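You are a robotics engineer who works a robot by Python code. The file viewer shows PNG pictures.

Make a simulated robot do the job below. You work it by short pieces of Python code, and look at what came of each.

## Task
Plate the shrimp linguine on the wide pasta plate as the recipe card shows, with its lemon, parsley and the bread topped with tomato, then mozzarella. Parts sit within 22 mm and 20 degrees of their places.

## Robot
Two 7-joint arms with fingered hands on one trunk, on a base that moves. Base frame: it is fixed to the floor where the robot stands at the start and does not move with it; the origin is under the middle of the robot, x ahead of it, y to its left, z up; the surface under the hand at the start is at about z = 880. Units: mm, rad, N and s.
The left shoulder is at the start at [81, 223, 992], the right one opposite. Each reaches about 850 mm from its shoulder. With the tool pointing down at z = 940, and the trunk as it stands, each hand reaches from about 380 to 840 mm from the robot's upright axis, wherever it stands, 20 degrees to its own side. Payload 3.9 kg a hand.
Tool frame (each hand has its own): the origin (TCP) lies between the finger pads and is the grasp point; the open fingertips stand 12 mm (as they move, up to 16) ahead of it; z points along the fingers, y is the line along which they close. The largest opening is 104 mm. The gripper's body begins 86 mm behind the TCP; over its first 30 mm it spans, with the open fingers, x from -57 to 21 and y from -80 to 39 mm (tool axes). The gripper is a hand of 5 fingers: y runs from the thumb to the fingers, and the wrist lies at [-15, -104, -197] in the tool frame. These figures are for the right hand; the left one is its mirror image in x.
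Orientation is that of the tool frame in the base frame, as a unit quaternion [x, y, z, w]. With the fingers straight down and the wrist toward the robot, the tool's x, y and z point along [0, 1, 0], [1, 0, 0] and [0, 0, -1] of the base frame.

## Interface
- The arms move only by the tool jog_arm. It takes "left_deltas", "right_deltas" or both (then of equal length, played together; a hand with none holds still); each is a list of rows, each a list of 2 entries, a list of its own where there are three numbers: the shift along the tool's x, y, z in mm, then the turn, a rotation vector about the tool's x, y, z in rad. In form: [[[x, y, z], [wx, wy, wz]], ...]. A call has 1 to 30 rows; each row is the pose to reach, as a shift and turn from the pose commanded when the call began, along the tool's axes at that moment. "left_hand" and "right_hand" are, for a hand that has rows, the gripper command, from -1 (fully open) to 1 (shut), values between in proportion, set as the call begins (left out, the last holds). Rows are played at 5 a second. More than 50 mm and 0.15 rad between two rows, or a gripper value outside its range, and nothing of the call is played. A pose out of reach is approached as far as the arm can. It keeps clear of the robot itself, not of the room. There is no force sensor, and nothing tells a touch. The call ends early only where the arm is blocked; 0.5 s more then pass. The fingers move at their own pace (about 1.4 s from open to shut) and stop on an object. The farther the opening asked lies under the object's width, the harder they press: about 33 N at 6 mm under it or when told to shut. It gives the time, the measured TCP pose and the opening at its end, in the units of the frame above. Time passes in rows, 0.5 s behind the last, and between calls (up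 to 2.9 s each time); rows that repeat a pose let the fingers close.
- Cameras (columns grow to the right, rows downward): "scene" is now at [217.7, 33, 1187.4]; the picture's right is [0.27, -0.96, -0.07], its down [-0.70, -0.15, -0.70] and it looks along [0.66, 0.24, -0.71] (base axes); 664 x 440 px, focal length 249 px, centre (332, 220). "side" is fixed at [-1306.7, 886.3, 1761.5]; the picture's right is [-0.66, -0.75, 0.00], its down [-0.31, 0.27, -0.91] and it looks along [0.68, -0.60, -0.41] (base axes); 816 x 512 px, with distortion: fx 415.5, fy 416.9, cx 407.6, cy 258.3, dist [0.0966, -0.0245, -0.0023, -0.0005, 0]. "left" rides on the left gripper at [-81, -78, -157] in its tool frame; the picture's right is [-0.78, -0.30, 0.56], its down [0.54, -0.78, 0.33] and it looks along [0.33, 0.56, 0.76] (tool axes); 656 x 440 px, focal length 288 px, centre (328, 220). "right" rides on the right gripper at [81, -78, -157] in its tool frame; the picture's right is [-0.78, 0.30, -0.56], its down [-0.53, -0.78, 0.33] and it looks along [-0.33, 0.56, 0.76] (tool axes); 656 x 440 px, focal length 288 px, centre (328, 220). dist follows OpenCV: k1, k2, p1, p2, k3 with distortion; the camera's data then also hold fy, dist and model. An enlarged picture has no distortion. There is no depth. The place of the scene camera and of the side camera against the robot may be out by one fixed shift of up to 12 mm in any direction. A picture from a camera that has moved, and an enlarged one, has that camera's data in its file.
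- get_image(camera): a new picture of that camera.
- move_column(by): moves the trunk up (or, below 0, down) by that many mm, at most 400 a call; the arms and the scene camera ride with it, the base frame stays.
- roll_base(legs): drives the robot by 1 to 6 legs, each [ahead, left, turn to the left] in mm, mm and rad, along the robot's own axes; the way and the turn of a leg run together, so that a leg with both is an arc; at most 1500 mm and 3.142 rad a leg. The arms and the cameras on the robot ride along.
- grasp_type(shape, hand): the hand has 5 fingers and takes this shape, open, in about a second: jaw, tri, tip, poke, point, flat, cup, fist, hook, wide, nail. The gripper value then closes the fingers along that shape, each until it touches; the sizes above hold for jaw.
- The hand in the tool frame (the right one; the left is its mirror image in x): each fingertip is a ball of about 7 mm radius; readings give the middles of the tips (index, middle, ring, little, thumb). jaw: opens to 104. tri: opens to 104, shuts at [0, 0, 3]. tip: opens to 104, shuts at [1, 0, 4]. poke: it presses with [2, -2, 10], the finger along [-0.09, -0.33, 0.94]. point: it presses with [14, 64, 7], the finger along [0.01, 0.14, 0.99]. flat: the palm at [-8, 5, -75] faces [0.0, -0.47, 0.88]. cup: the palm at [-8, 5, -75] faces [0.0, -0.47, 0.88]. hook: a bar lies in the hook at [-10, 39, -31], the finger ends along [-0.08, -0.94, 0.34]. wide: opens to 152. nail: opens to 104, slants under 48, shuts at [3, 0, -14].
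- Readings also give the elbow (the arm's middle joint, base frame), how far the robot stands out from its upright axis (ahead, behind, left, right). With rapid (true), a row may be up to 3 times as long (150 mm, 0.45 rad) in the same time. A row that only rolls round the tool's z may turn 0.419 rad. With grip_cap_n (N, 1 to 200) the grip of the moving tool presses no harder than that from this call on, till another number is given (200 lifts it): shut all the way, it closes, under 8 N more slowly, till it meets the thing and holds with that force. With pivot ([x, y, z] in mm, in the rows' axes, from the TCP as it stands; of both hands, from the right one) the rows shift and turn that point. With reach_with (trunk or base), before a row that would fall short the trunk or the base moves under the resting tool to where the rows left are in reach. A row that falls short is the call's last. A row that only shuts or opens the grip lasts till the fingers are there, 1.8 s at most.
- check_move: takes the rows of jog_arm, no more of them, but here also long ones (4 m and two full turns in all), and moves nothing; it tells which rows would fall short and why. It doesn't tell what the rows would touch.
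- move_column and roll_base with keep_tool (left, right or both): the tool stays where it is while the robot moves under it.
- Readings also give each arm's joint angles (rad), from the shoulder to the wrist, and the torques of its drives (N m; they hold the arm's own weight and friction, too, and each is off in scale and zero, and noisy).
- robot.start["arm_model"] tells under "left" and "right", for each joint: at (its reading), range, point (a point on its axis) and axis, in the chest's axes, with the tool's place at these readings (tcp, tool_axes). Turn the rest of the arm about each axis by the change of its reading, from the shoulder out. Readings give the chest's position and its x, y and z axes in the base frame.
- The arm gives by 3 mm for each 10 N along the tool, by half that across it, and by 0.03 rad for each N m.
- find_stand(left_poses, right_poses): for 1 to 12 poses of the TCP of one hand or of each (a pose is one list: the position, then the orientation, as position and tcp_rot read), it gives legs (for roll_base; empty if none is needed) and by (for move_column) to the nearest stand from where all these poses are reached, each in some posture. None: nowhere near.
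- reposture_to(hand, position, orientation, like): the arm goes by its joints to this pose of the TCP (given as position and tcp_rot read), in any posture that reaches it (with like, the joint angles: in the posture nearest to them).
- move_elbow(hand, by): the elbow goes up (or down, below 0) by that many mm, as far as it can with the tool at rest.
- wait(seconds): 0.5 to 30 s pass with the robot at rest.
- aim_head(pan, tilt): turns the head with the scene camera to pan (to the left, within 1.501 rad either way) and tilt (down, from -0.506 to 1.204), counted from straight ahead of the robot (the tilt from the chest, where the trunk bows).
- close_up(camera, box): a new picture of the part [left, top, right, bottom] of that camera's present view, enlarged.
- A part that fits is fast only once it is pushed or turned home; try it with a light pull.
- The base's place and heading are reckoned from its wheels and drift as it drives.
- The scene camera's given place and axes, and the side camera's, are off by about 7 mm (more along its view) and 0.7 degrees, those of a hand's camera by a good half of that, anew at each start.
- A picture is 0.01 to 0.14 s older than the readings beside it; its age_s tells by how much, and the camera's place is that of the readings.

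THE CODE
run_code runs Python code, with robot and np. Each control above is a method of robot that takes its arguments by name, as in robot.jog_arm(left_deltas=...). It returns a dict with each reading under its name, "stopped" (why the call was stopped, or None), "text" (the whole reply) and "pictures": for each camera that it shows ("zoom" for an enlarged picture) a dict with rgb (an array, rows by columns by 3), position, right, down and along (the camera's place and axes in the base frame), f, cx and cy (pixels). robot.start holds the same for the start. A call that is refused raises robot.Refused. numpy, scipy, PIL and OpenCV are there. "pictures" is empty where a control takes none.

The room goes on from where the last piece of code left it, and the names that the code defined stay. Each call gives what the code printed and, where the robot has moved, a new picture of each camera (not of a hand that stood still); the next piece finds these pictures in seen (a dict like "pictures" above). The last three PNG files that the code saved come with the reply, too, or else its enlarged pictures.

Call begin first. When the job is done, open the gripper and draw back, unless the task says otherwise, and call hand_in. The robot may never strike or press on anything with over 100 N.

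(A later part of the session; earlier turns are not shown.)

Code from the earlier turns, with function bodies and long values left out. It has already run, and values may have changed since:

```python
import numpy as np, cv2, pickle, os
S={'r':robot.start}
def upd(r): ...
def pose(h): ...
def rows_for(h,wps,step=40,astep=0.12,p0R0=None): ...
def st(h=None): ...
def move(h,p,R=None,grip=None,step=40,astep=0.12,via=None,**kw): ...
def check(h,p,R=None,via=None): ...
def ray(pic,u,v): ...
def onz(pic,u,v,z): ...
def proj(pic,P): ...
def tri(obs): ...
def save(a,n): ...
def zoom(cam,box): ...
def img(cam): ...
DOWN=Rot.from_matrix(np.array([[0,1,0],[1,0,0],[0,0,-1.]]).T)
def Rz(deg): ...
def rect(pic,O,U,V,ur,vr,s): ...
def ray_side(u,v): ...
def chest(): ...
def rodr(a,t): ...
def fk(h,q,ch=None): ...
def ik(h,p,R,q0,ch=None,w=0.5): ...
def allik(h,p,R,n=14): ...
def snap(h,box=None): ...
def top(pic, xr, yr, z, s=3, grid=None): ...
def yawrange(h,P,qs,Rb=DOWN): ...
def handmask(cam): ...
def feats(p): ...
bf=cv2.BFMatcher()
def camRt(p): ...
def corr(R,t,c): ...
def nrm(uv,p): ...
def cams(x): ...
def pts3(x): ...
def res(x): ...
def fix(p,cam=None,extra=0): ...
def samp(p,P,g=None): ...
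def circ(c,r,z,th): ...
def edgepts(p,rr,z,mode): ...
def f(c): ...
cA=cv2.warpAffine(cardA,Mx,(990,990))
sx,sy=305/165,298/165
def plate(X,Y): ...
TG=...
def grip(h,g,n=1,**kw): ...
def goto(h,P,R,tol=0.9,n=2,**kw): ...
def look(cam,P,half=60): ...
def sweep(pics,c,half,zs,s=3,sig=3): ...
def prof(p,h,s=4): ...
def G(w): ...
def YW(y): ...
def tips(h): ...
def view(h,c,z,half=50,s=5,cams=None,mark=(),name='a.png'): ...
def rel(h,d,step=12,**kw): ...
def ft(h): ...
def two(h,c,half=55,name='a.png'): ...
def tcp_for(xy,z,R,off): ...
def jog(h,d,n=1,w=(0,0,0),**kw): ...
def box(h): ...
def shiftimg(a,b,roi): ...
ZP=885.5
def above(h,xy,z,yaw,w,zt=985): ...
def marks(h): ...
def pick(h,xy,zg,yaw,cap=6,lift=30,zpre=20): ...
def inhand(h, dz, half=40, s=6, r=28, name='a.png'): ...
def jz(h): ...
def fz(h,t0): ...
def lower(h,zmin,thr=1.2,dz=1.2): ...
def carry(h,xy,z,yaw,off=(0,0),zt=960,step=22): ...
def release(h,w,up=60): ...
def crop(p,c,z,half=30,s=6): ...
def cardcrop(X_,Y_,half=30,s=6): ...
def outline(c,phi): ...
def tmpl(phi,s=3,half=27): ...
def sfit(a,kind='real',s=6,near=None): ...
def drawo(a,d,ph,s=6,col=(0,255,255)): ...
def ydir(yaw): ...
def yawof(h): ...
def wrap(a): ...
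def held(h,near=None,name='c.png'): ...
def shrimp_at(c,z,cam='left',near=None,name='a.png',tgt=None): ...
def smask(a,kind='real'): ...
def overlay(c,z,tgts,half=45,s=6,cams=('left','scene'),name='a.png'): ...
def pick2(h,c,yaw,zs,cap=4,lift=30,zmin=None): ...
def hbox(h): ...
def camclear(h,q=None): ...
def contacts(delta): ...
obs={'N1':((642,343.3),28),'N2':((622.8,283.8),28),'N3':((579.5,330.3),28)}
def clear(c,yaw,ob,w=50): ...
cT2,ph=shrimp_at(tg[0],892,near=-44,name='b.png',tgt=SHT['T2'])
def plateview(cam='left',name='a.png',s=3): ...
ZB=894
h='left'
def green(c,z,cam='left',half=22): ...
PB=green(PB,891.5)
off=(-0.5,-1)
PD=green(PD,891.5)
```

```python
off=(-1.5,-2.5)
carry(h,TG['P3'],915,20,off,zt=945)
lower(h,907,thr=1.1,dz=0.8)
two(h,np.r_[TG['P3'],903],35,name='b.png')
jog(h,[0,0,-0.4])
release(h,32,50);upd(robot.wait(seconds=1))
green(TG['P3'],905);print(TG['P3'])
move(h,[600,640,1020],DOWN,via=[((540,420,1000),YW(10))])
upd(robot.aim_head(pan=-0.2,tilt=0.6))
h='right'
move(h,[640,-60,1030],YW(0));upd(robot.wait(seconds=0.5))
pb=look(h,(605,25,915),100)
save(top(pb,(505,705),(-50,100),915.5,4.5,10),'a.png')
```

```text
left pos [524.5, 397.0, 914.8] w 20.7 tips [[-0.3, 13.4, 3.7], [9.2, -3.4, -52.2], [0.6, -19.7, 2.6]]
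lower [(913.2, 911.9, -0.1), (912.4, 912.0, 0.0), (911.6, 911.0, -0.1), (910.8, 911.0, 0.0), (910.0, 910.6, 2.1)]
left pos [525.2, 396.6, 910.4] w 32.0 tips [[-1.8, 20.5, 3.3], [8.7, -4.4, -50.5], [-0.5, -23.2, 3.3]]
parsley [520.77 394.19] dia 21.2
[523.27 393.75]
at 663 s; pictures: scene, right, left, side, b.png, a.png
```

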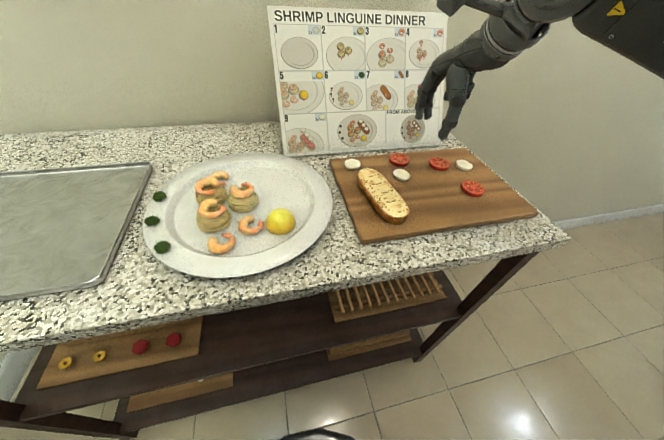

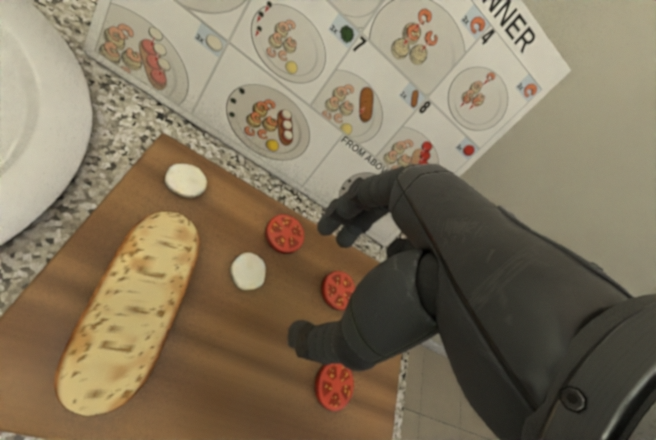

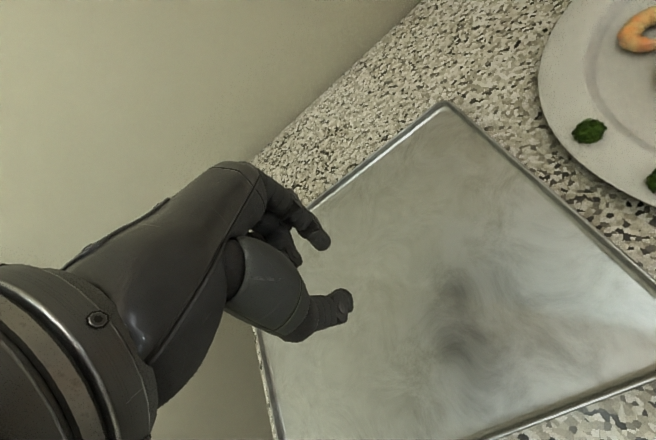

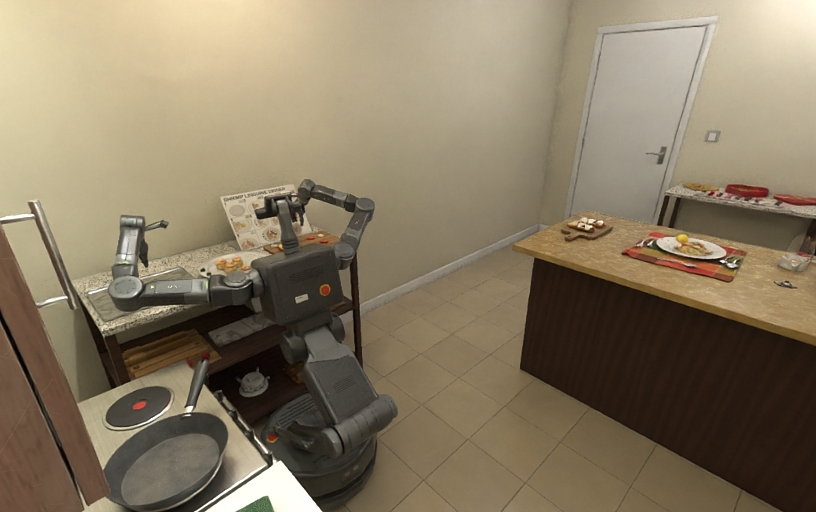

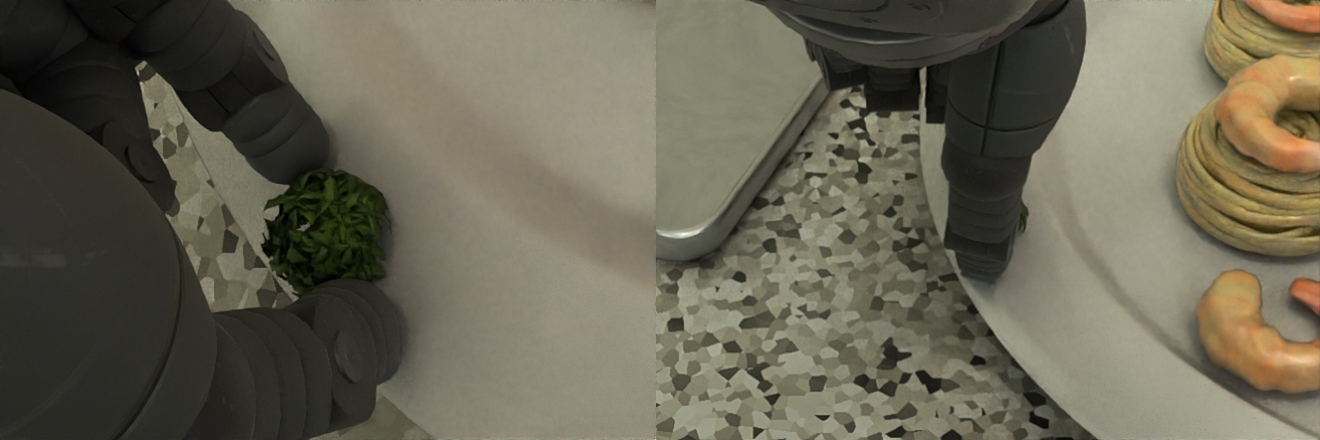

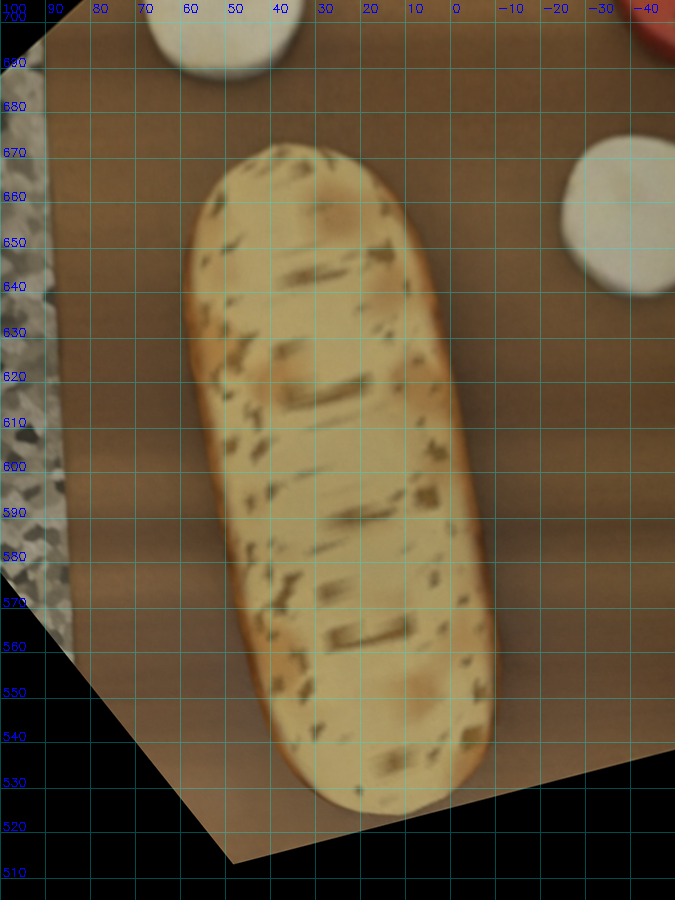

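```python
def breadfit(pic,c,z,half=100,s=3):
    a=top(pic,(c[0]-half,c[0]+half),(c[1]-half,c[1]+half),z,s);f=cv2.GaussianBlur(a,(0,0),1.5).astype(float)
    m=((f[...,0]>135)&(f[...,1]>0.72*f[...,0])&(f[...,2]<0.72*f[...,0])).astype(np.uint8)
    m=cv2.morphologyEx(m,cv2.MORPH_CLOSE,np.ones((15,15)))
    cn=max(cv2.findContours(m,cv2.RETR_EXTERNAL,cv2.CHAIN_APPROX_NONE)[0],key=cv2.contourArea);cn=cv2.convexHull(cn)
    M_=cv2.moments(cn);u,v=M_['m10']/M_['m00'],M_['m01']/M_['m00']
    th=0.5*np.arctan2(2*M_['mu11'],M_['mu02']-M_['mu20'])
    cv2.polylines(a,[cn],True,(255,0,0),1)
    return np.array([c[0]+half-v/s,c[1]+half-u/s]),np.degrees(th),a
bc,bth,a=breadfit(pb,(600,25),915.5);print(bc,bth)
# compare with the card's bread, both drawn upright
def upright(src,fn): 
    gx,gy=np.meshgrid((np.arange(280)+.5)/4-35,85-(np.arange(680)+.5)/4);return fn(gx,gy)
def fc(gx,gy):
    X_=38.7+gy*np.cos(np.radians(39.2))+gx*np.sin(np.radians(39.2));Y_=-48+gy*np.sin(np.radians(39.2))-gx*np.cos(np.radians(39.2))
    return cv2.remap(cA,(479-Y_*sx).astype(np.float32),(574-X_*sy).astype(np.float32),cv2.INTER_CUBIC)
ur=rect(pb,np.r_[bc,912],np.r_[ydir(bth-90),0],np.r_[ydir(bth),0],(-35,35),(-85,85),4)
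uc=upright(None,fc)
save(np.hstack([uc,ur,ur[::-1,::-1],cv2.resize(a,(680,680))]),'a.png')
gp=bc-36*ydir(bth)
check(h,np.r_[gp,909],YW(bth-90),via=[(np.r_[gp,980],YW(bth-90))]);
```

```text
[598.45  24.17] 10.405722873706504
every row is in reach
right fingertips at the last pose, as now bent (base frame): [[578.0, -15.0, 905.0], [561.0, -18.0, 905.0], [536.0, 22.0, 965.0], [526.0, 20.0, 971.0], [557.0, 56.0, 906.0]]
at 663 s; pictures: scene, side, a.png
```

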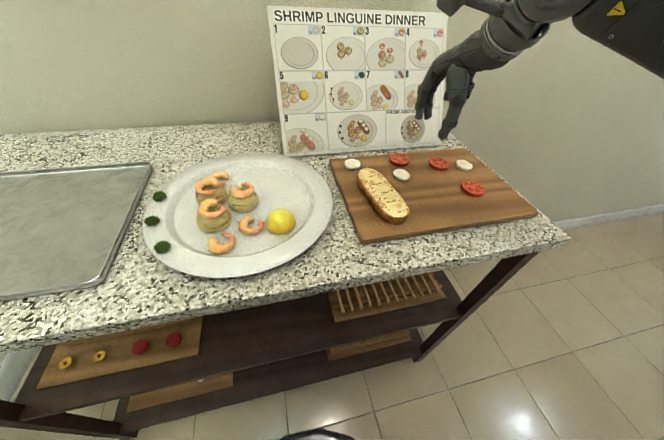

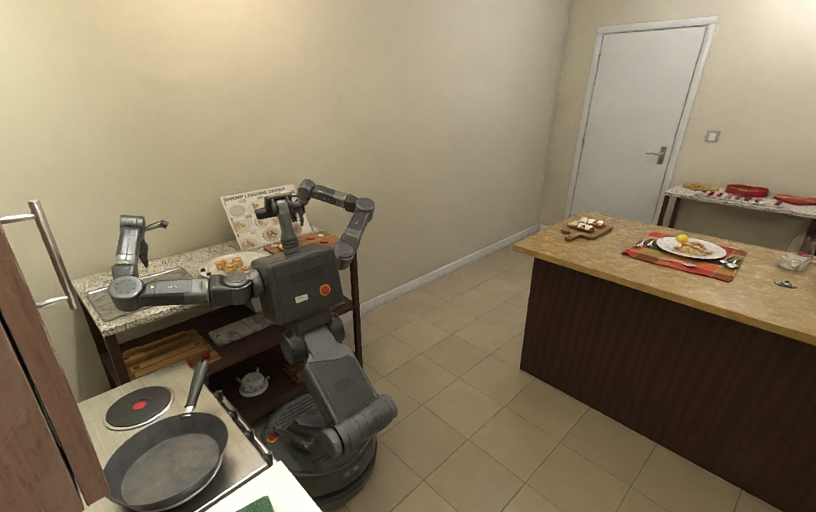

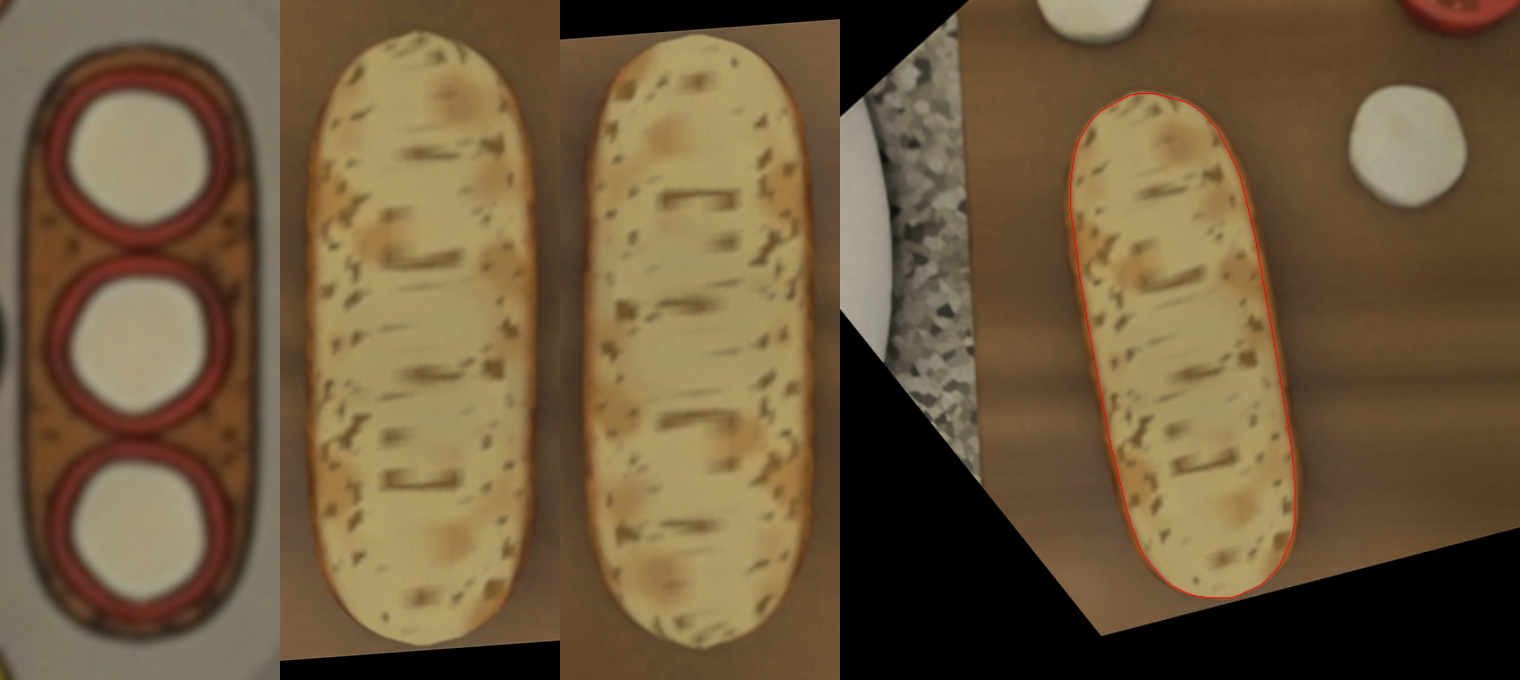

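```python
bth=10.2;gp=bc-36*ydir(bth);yaw=bth-90
above(h,gp,965,yaw,72,zt=990);st(h);print(camclear(h))
pb2=look(h,(*bc,915),100)
a=top(pb2,(505,705),(-60,110),915.5,4,10)
for m in marks(h): cv2.circle(a,(int((110-m[1])*4),int((705-m[0])*4)),28,(255,0,0),1)
save(a,'a.png')
```

```text
right pos [564.1, 17.9, 964.7] w 74.0 tips [[9.1, 43.5, 4.4], [-8.2, 43.4, 4.4], [-0.6, -43.7, 2.8]]
right [564.1, 17.9, 964.7] [0.996, 0.089, 0.002, 0.001] w 74.0 J [2.515, 0.48, -2.082, 1.745, -1.382, 1.862, -0.733] elb [360.9, -132.6, 1210.4]
stopped None t 667.2
107.3585396396913
at 667 s; pictures: scene, right, side, a.png
```

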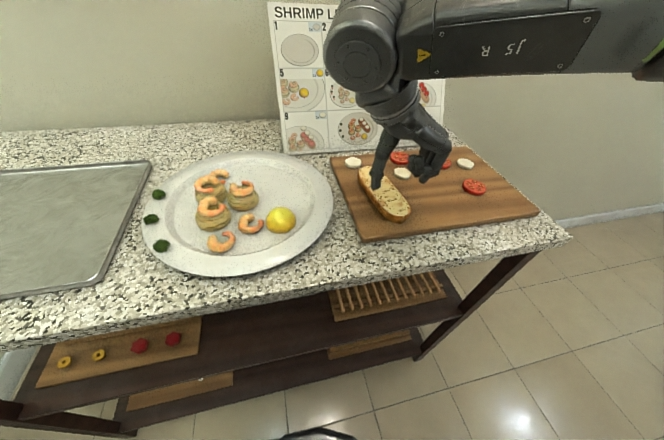

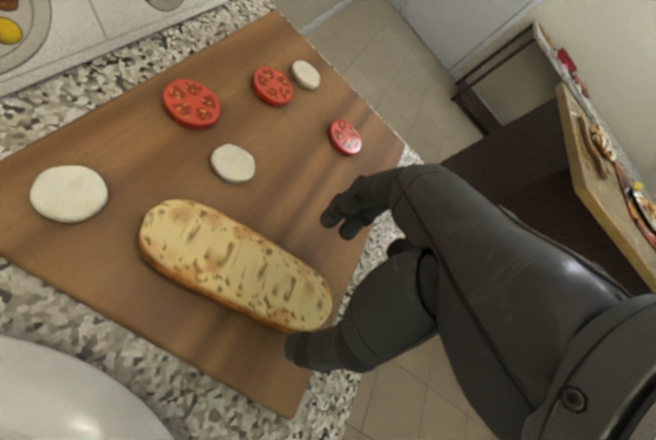

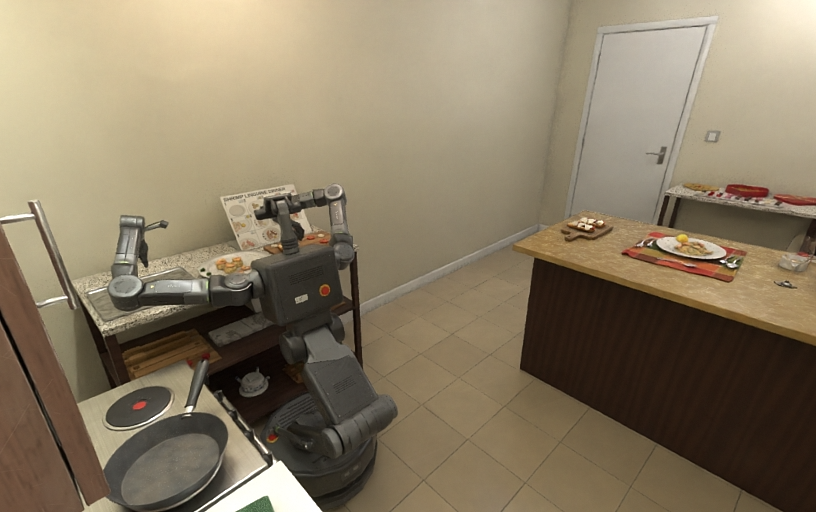

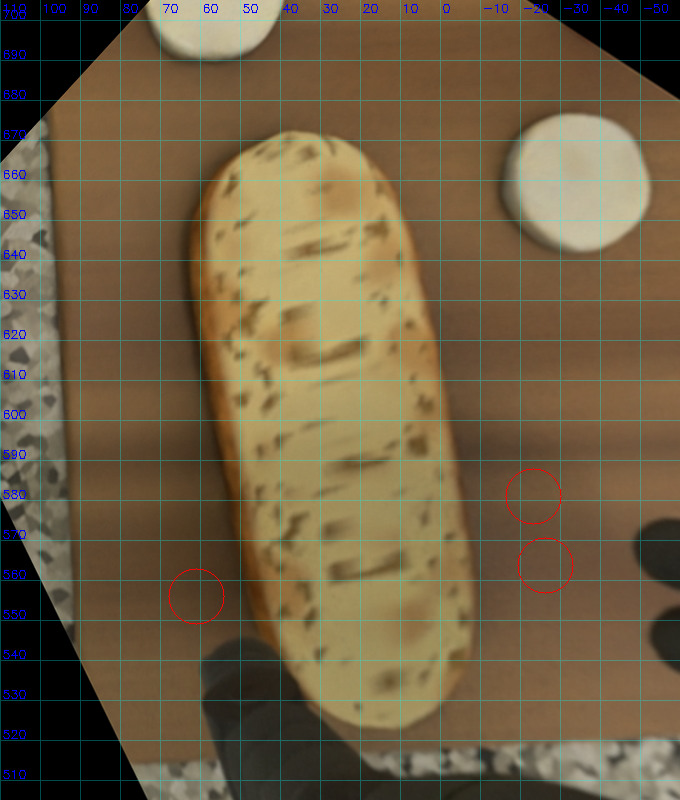

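```python
goto(h,np.r_[gp,930],YW(yaw),step=12,tol=1.2);goto(h,np.r_[gp,910.5],YW(yaw),step=7,tol=1.0);ft(h)
grip(h,1,3,grip_cap_n=10);grip(h,1,2);ft(h)
q0_=snap(h);zgb=pose(h)[0][2]
jog(h,[0,0,-12],3);upd(robot.wait(seconds=1));ft(h)
q1_=snap(h)
print('far end shift px',shiftimg(q0_['rgb'],q1_['rgb'],(130,190,220,260)))
save(np.hstack([q0_['rgb'],q1_['rgb']]),'b.png')
save(look('scene',(*bc,915),90)['rgb'],'a.png')
```

```text
right pos [563.4, 19.0, 911.0] w 74.0 tips [[9.1, 43.5, 4.4], [-8.2, 43.4, 4.4], [-0.6, -43.7, 2.8]]
right pos [563.2, 18.9, 910.9] w 46.8 tips [[8.5, 28.0, 3.4], [-7.5, 27.7, 3.9], [-0.2, -35.3, 3.3]]
right pos [563.2, 17.8, 921.5] w 46.5 tips [[9.1, 28.3, 4.7], [-7.5, 27.7, 3.9], [-0.2, -35.3, 3.3]]
far end shift px (-2, 2, 1.0)
at 675 s; pictures: scene, right, side, b.png, a.png
```

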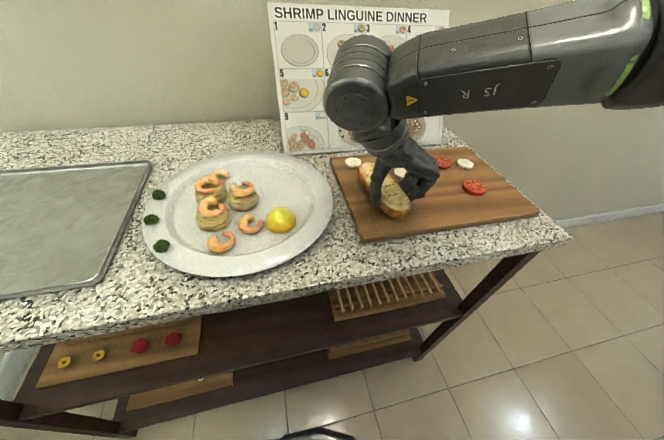

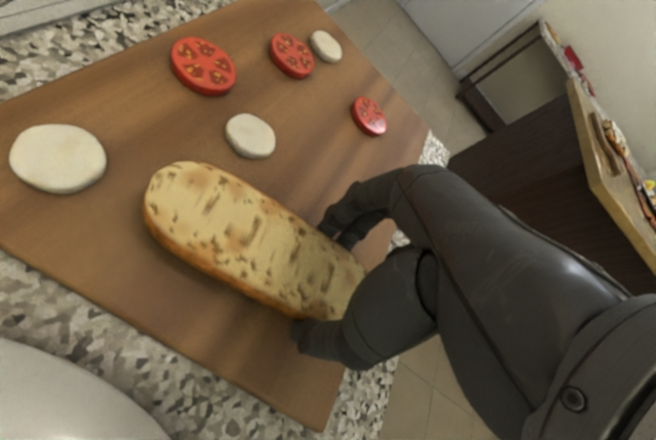

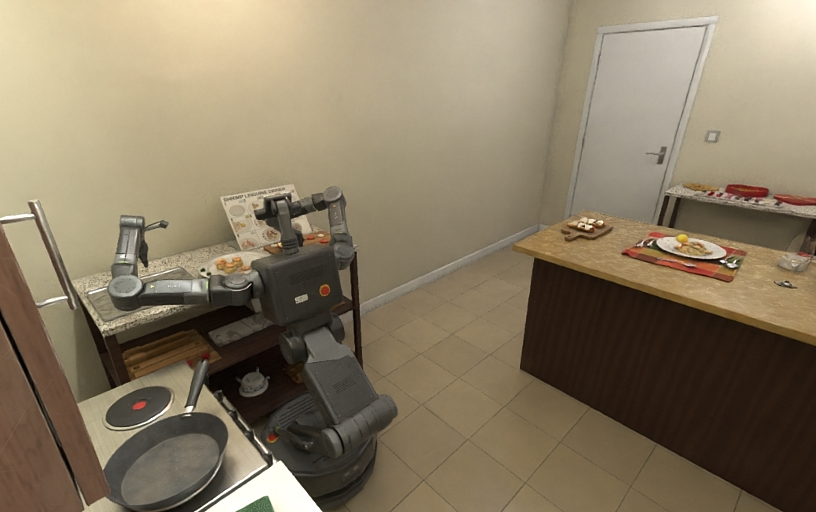

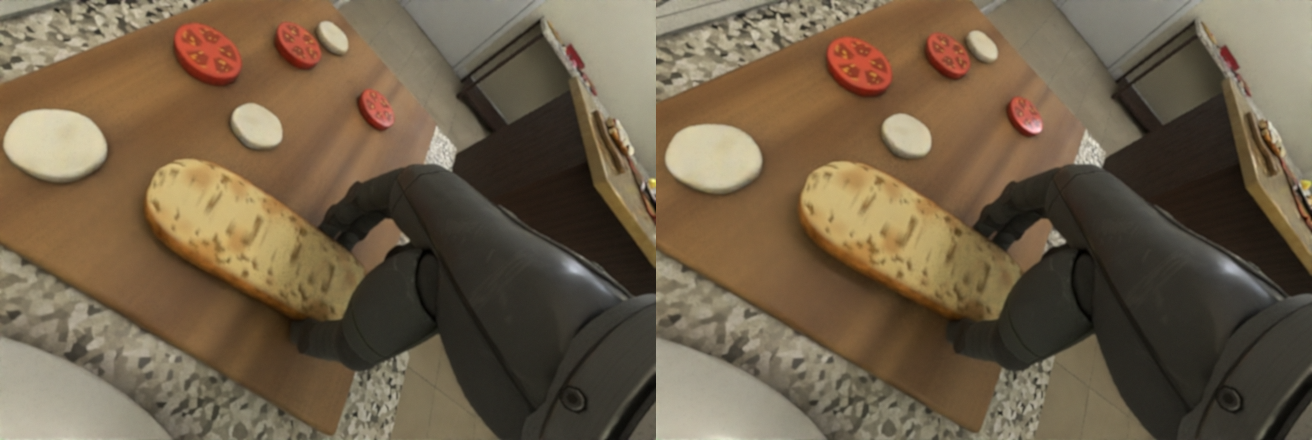

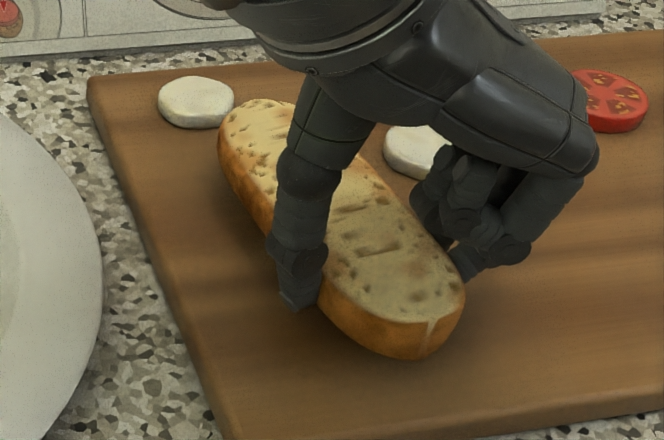

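```python
jog(h,[0,0,-33],5);upd(robot.wait(seconds=1));ft(h)
q2_=snap(h);print('far end shift px',shiftimg(q0_['rgb'],q2_['rgb'],(140,180,220,250)))
p,R=pose(h);ztop=p[2]+(915.5-zgb)
pic=look(h,(*bc,ztop),95)
# match the bread's top texture against the earlier straight view
ref=top(pb,(bc[0]-90,bc[0]+90),(bc[1]-90,bc[1]+90),915.5,4)
def bread_pose(pic,c,z):
    cur=top(pic,(c[0]-110,c[0]+110),(c[1]-110,c[1]+110),z,4)
    sf=cv2.SIFT_create(contrastThreshold=0.01)
    k0,d0=sf.detectAndCompute(cv2.cvtColor(ref,cv2.COLOR_RGB2GRAY),None);k1,d1=sf.detectAndCompute(cv2.cvtColor(cur,cv2.COLOR_RGB2GRAY),None)
    W0=np.array([[90-k.pt[1]/4,90-k.pt[0]/4] for k in k0]);W0=Rz(-bth).apply(np.c_[W0,0*W0[:,0]])[:,:2]
    W1=np.array([[c[0]+110-k.pt[1]/4,c[1]+110-k.pt[0]/4] for k in k1])
    g=[(a.queryIdx,a.trainIdx) for a,b in bf.knnMatch(d0,d1,k=2) if a.distance<0.8*b.distance and abs(W0[a.queryIdx,0])<70 and abs(W0[a.queryIdx,1])<24]
    g=np.array(g);A2,inl=cv2.estimateAffinePartial2D(W0[g[:,0]],W1[g[:,1]],ransacReprojThreshold=1.5)
    print('bread',A2[:,2],'yaw',round(np.degrees(np.arctan2(A2[1,0],A2[0,0])),1),'scale',round(np.hypot(A2[0,0],A2[1,0]),3),'n',int(inl.sum()))
    return A2[:,2],np.degrees(np.arctan2(A2[1,0],A2[0,0]))
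cb,thb=bread_pose(pic,bc,ztop)
offb=R.inv().apply(np.r_[cb-p[:2],0])[:2];db=wrap(yawof(h)-thb);print(offb,db)
tgb=TG['BR']+2*ydir(-48.5);yaw=41.5+db;P=tcp_for(tgb,902,YW(yaw),offb);print(P,yaw)
print(clear(P[:2],yaw,list(obs.values())+[((561,219),26.2),(cT2,22)],w=62))
check(h,P,YW(yaw),via=[(np.r_[P[:2],p[2]],YW(yaw))]);
```

```text
right pos [562.9, 16.7, 954.9] w 46.5 tips [[9.1, 28.3, 4.7], [-9.3, 28.6, 3.9], [1.6, -35.5, 3.2]]
far end shift px (-1, -1, 0.99)
bread [599.17  25.42] yaw 8.6 scale 1.006 n 64
[37.25 -2.01] -88.15565213192647
[640.01 208.07 902.  ] -46.65565213192647
[np.float64(73.7), np.float64(74.5), np.float64(11.3), np.float64(7.1)]
every row is in reach
right fingertips at the last pose, as now bent (base frame): [[668.0, 195.0, 899.0], [654.0, 183.0, 899.0], [620.0, 196.0, 969.0], [610.0, 189.0, 974.0], [618.0, 236.0, 900.0]]
at 677 s; pictures: scene, right, side, 1227_zoom.png
```

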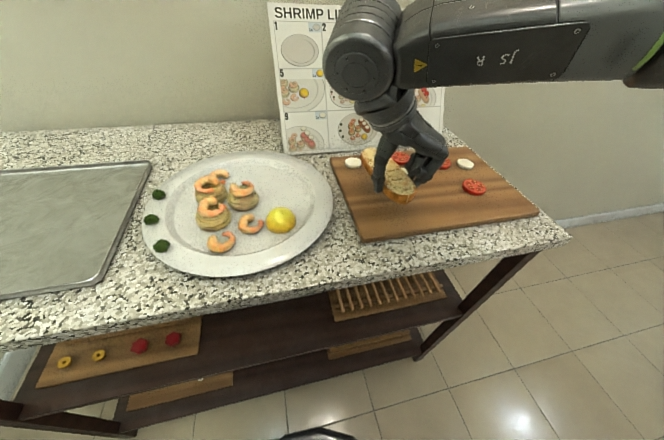

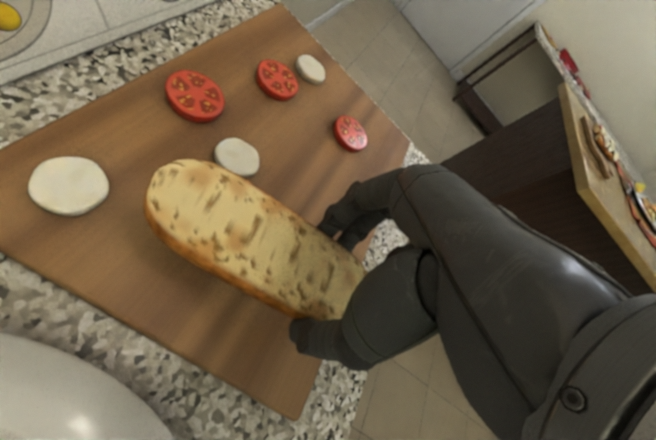

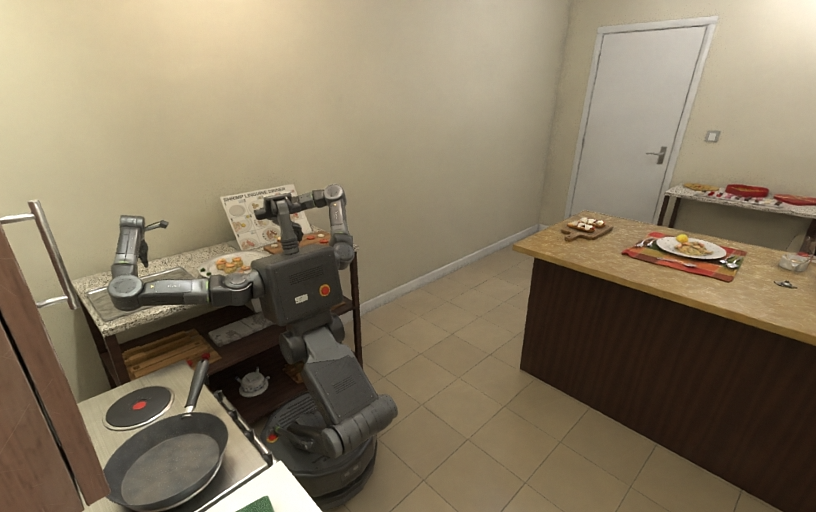

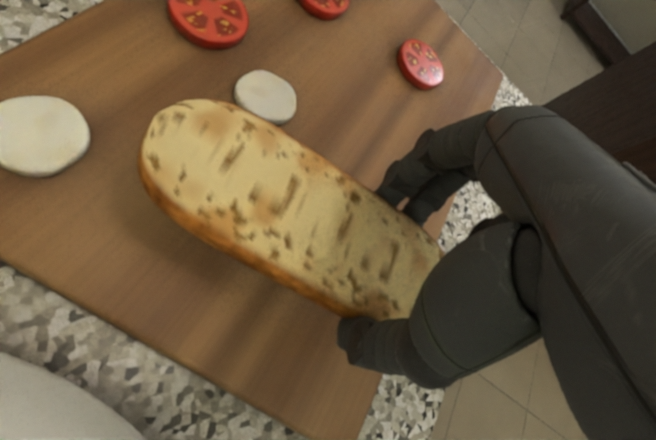

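```python
carry(h,tgb,945,yaw,offb,zt=962,step=16);st(h)
q3_=snap(h);print('far end shift px',shiftimg(q0_['rgb'],q3_['rgb'],(140,180,220,250)))
p,R=pose(h);ztop=p[2]+(915.5-zgb)
cb,thb=bread_pose(look(h,(*tgb,ztop),95),tgb,ztop);print(tgb)
goto(h,np.r_[P[:2],922],YW(yaw),step=7,tol=1.2);ft(h)
two(h,np.r_[645,250,910],70);
```

```text
right pos [640.1, 208.4, 945.5] w 46.4 tips [[9.1, 28.3, 4.7], [-9.3, 28.6, 3.9], [-0.2, -34.5, 2.8]]
right [640.1, 208.4, 945.5] [0.93, 0.368, 0.0, 0.001] w 46.4 J [2.347, 0.047, -1.965, 1.356, -1.531, 1.644, -1.157] elb [413.4, 6.6, 1186.6]
stopped None t 681.4
far end shift px (1, 1, 0.79)
bread [663.63 233.79] yaw 42.2 scale 0.997 n 56
[665.72 235.09]
right pos [639.8, 208.4, 921.9] w 45.8 tips [[9.1, 28.3, 4.7], [-9.3, 28.6, 3.9], [0.2, -35.6, 2.6]]
at 683 s; pictures: scene, right, side, a.png
```

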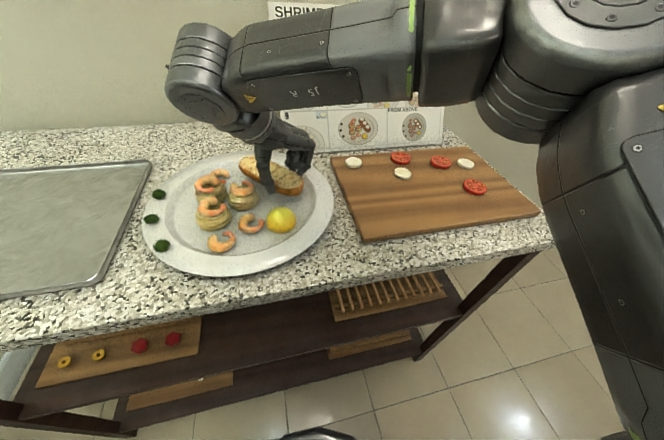

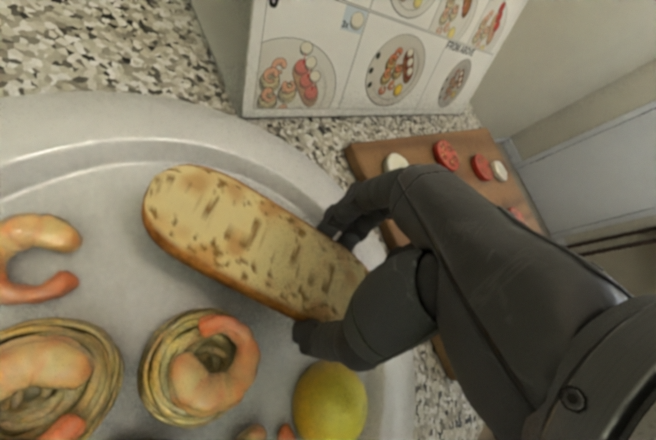

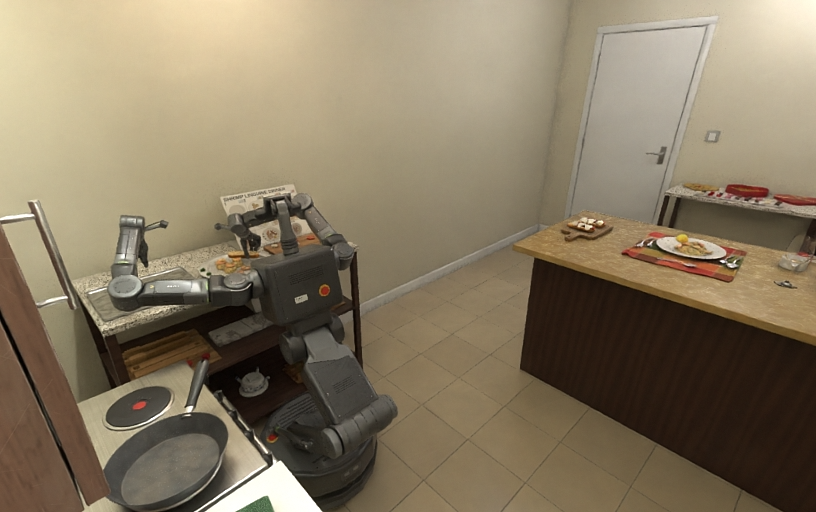

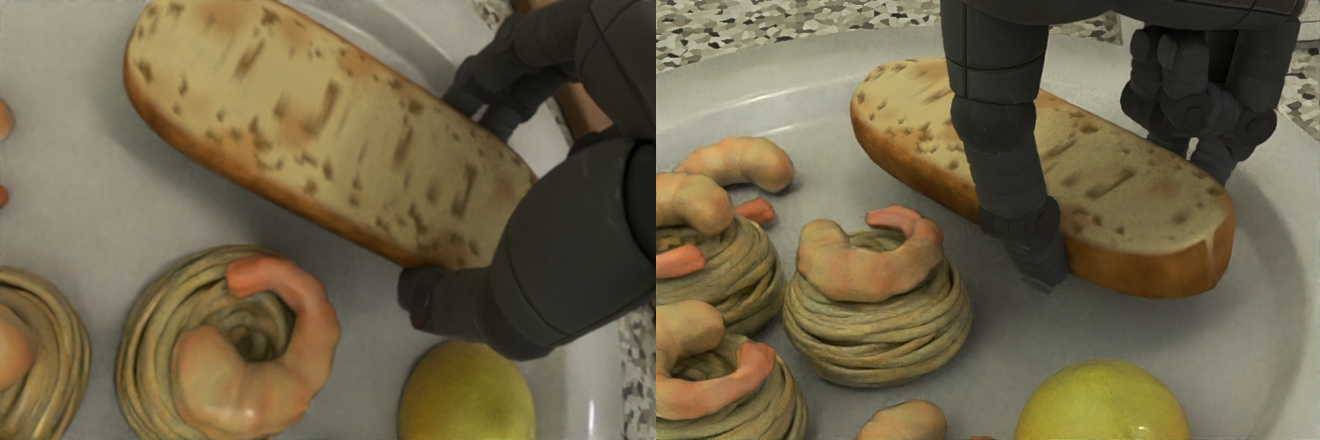

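```python
goto(h,np.r_[P[:2]+[0.8,1.2],907.5],YW(yaw-0.7),step=6,tol=1.0);ft(h)
lower(h,899,thr=1.6,dz=1.0)
two(h,np.r_[645,250,900],70);
```

```text
right pos [642.7, 209.4, 908.9] w 46.1 tips [[9.1, 28.3, 4.7], [-9.3, 28.6, 3.9], [-0.1, -35.2, 3.1]]
lower [(906.9, 906.2, -0.3), (905.9, 904.5, 0.2), (904.9, 902.6, 0.4), (903.9, 902.7, 0.1), (902.9, 901.1, 1.1), (901.9, 900.7, 2.4)]
at 688 s; pictures: scene, right, side, a.png
```

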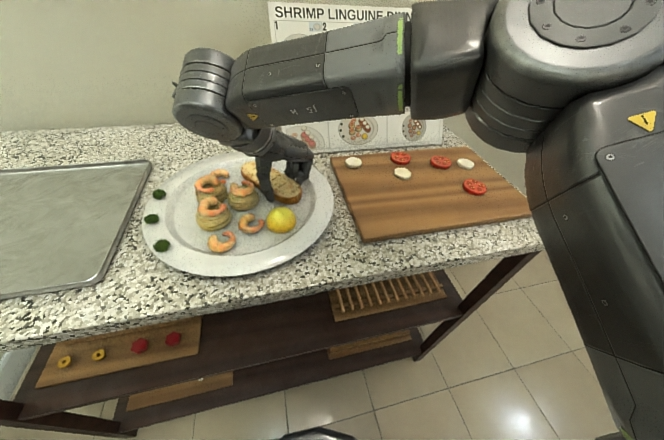

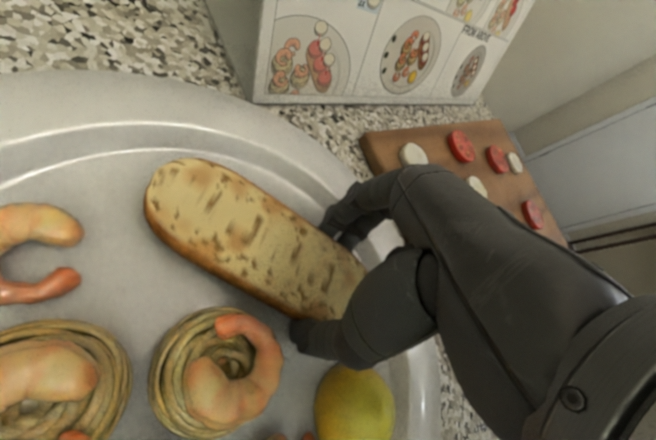

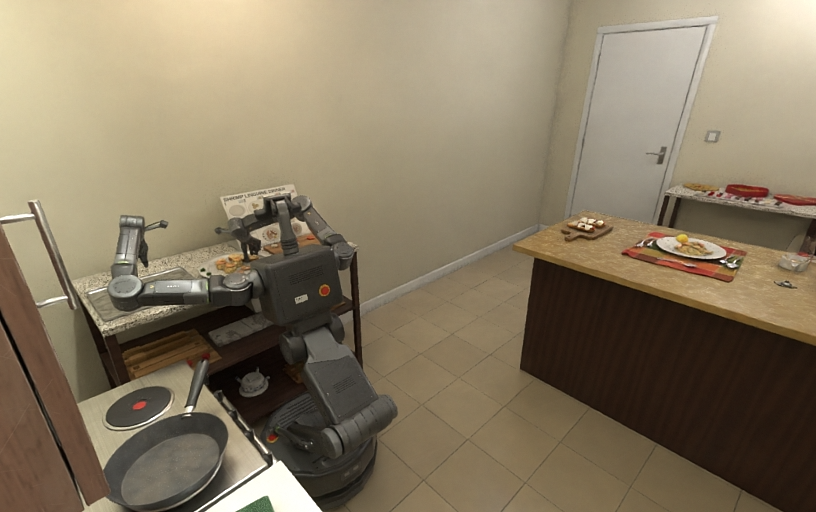

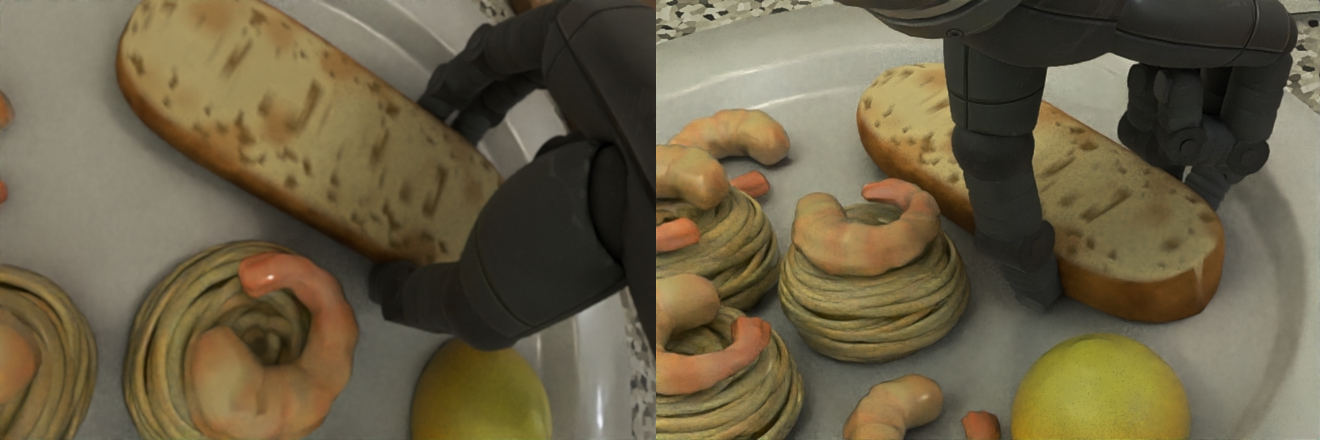

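```python
jog(h,[0,0,-0.7])
release(h,63,80);upd(robot.wait(seconds=0.5))
ZBR=ZP+21.5
cb,thb=bread_pose(look(h,(*tgb,ZBR),95),tgb,ZBR);print(TG['BR'])
def disc(c,z,kind,cam='right',half=36,name='a.png',s=6):
    pic=look(cam,(*c,z),half*1.15);a=crop(pic,c,z,half,s);f=cv2.GaussianBlur(a,(0,0),1.2).astype(float)
    r,g,b=f[...,0],f[...,1],f[...,2]
    m=(r>1.9*g)&(r>100) if kind=='t' else (b>0.72*r)&(g>125)
    m=cv2.morphologyEx(m.astype(np.uint8),cv2.MORPH_CLOSE,np.ones((9,9)))
    cns=[cv2.convexHull(k) for k in cv2.findContours(m,cv2.RETR_EXTERNAL,cv2.CHAIN_APPROX_NONE)[0] if cv2.contourArea(k)>2000]
    cn=max(cns,key=cv2.contourArea);M_=cv2.moments(cn)
    P=np.array([c[0]+half-M_['m01']/M_['m00']/s,c[1]+half-M_['m10']/M_['m00']/s]);D=2*np.sqrt(M_['m00']/np.pi)/s
    cv2.polylines(a,[cn],True,(0,255,255),1)
    if name: save(a,name)
    print('disc',P,'dia',round(D,1));return P
TOM=[np.array([599,-177.]),np.array([720,-61.]),np.array([693,-148.])]
above(h,TOM[0],965,-40,57,zt=990)
c=disc(TOM[0],899,'t')
view(h,c,903.5,45,mark=[(*c,22)]+marks(h),name='b.png');
```

```text
right pos [641.2, 209.7, 899.1] w 63.8 tips [[9.1, 38.4, 3.7], [-8.8, 38.3, 3.4], [-0.2, -39.6, 3.1]]
bread [665.66 235.8 ] yaw 40.9 scale 0.996 n 94
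[664.4  236.59]
right pos [600.3, -178.0, 965.2] w 57.2 tips [[8.7, 35.0, 3.8], [-8.7, 35.0, 4.6], [-0.8, -36.4, 2.8]]
disc [ 600.41 -181.36] dia 47.0
at 698 s; pictures: scene, right, side, a.png, b.png
```

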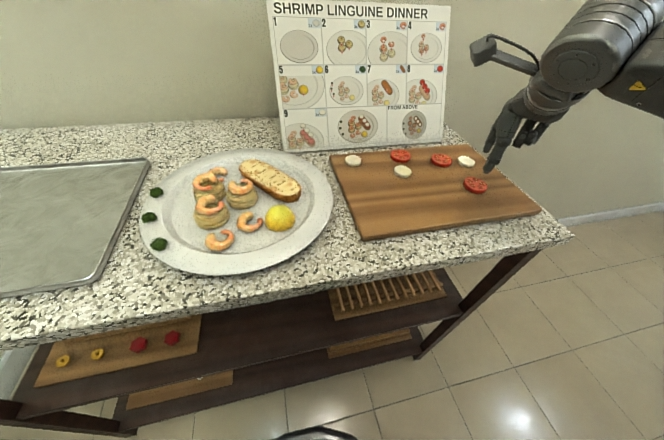

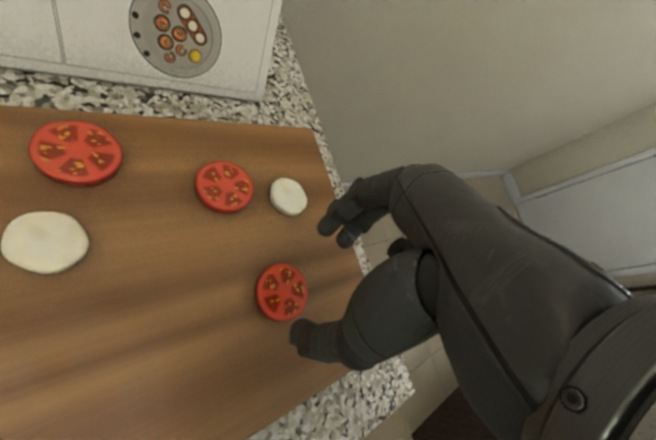

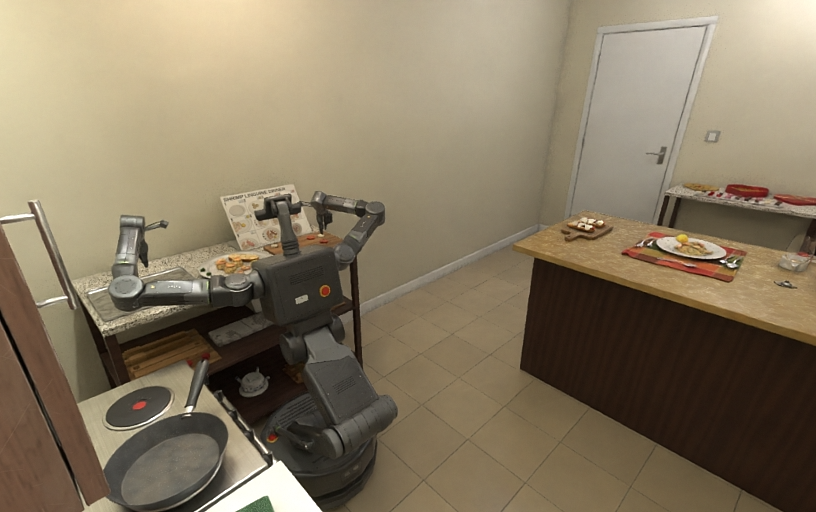

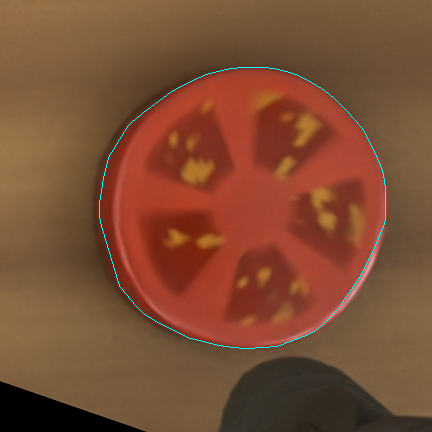

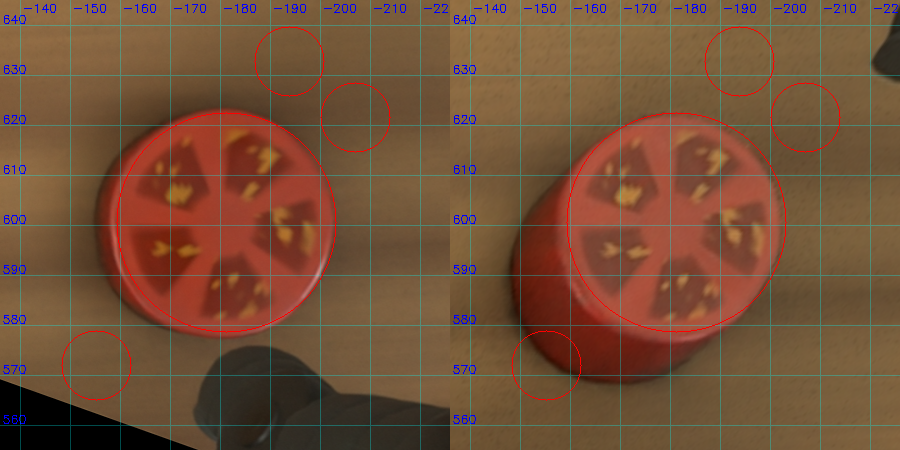

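```python
def pick3(h,c,yaw,zs,cap=4,lift=10,back=0.6):
    goto(h,np.r_[c,zs+35],YW(yaw),step=15,tol=1.5,n=1)
    r=goto(h,np.r_[c,zs+17],YW(yaw),step=8,tol=1.0);ft(h)
    assert not r['stopped']
    lower(h,zs+10.5,thr=1.3,dz=1.0)
    jog(h,[0,0,-back])
    grip(h,1,3,grip_cap_n=cap);grip(h,1,2);ft(h)
    two(h,np.r_[c,zs+7],45,name='b.png')
    jog(h,[0,0,-lift],max(1,int(lift/4)));upd(robot.wait(seconds=1));ft(h)
c=np.array([600.2,-180.6])
pick3(h,c,-40,ZB,cap=4)
inhand(h,-4,r=22.7)
```

```text
right pos [599.7, -179.4, 912.8] w 57.2 tips [[8.7, 35.0, 3.8], [-8.7, 35.0, 4.6], [-0.8, -36.4, 2.8]]
lower [(910.8, 911.3, -0.3), (909.8, 910.3, -0.3), (908.8, 908.8, -0.0), (907.8, 908.3, -0.2), (906.8, 908.2, -0.1), (905.8, 908.0, 2.0)]
right pos [599.0, -180.0, 908.0] w 39.7 tips [[9.5, 24.8, 3.8], [-8.7, 25.1, 2.5], [0.1, -29.9, 2.4]]
right pos [599.5, -179.4, 917.6] w 37.0 tips [[9.5, 24.8, 3.8], [-8.8, 25.2, 3.9], [1.5, -29.8, 3.2]]
at 710 s; pictures: scene, right, side, b.png, a.png
```

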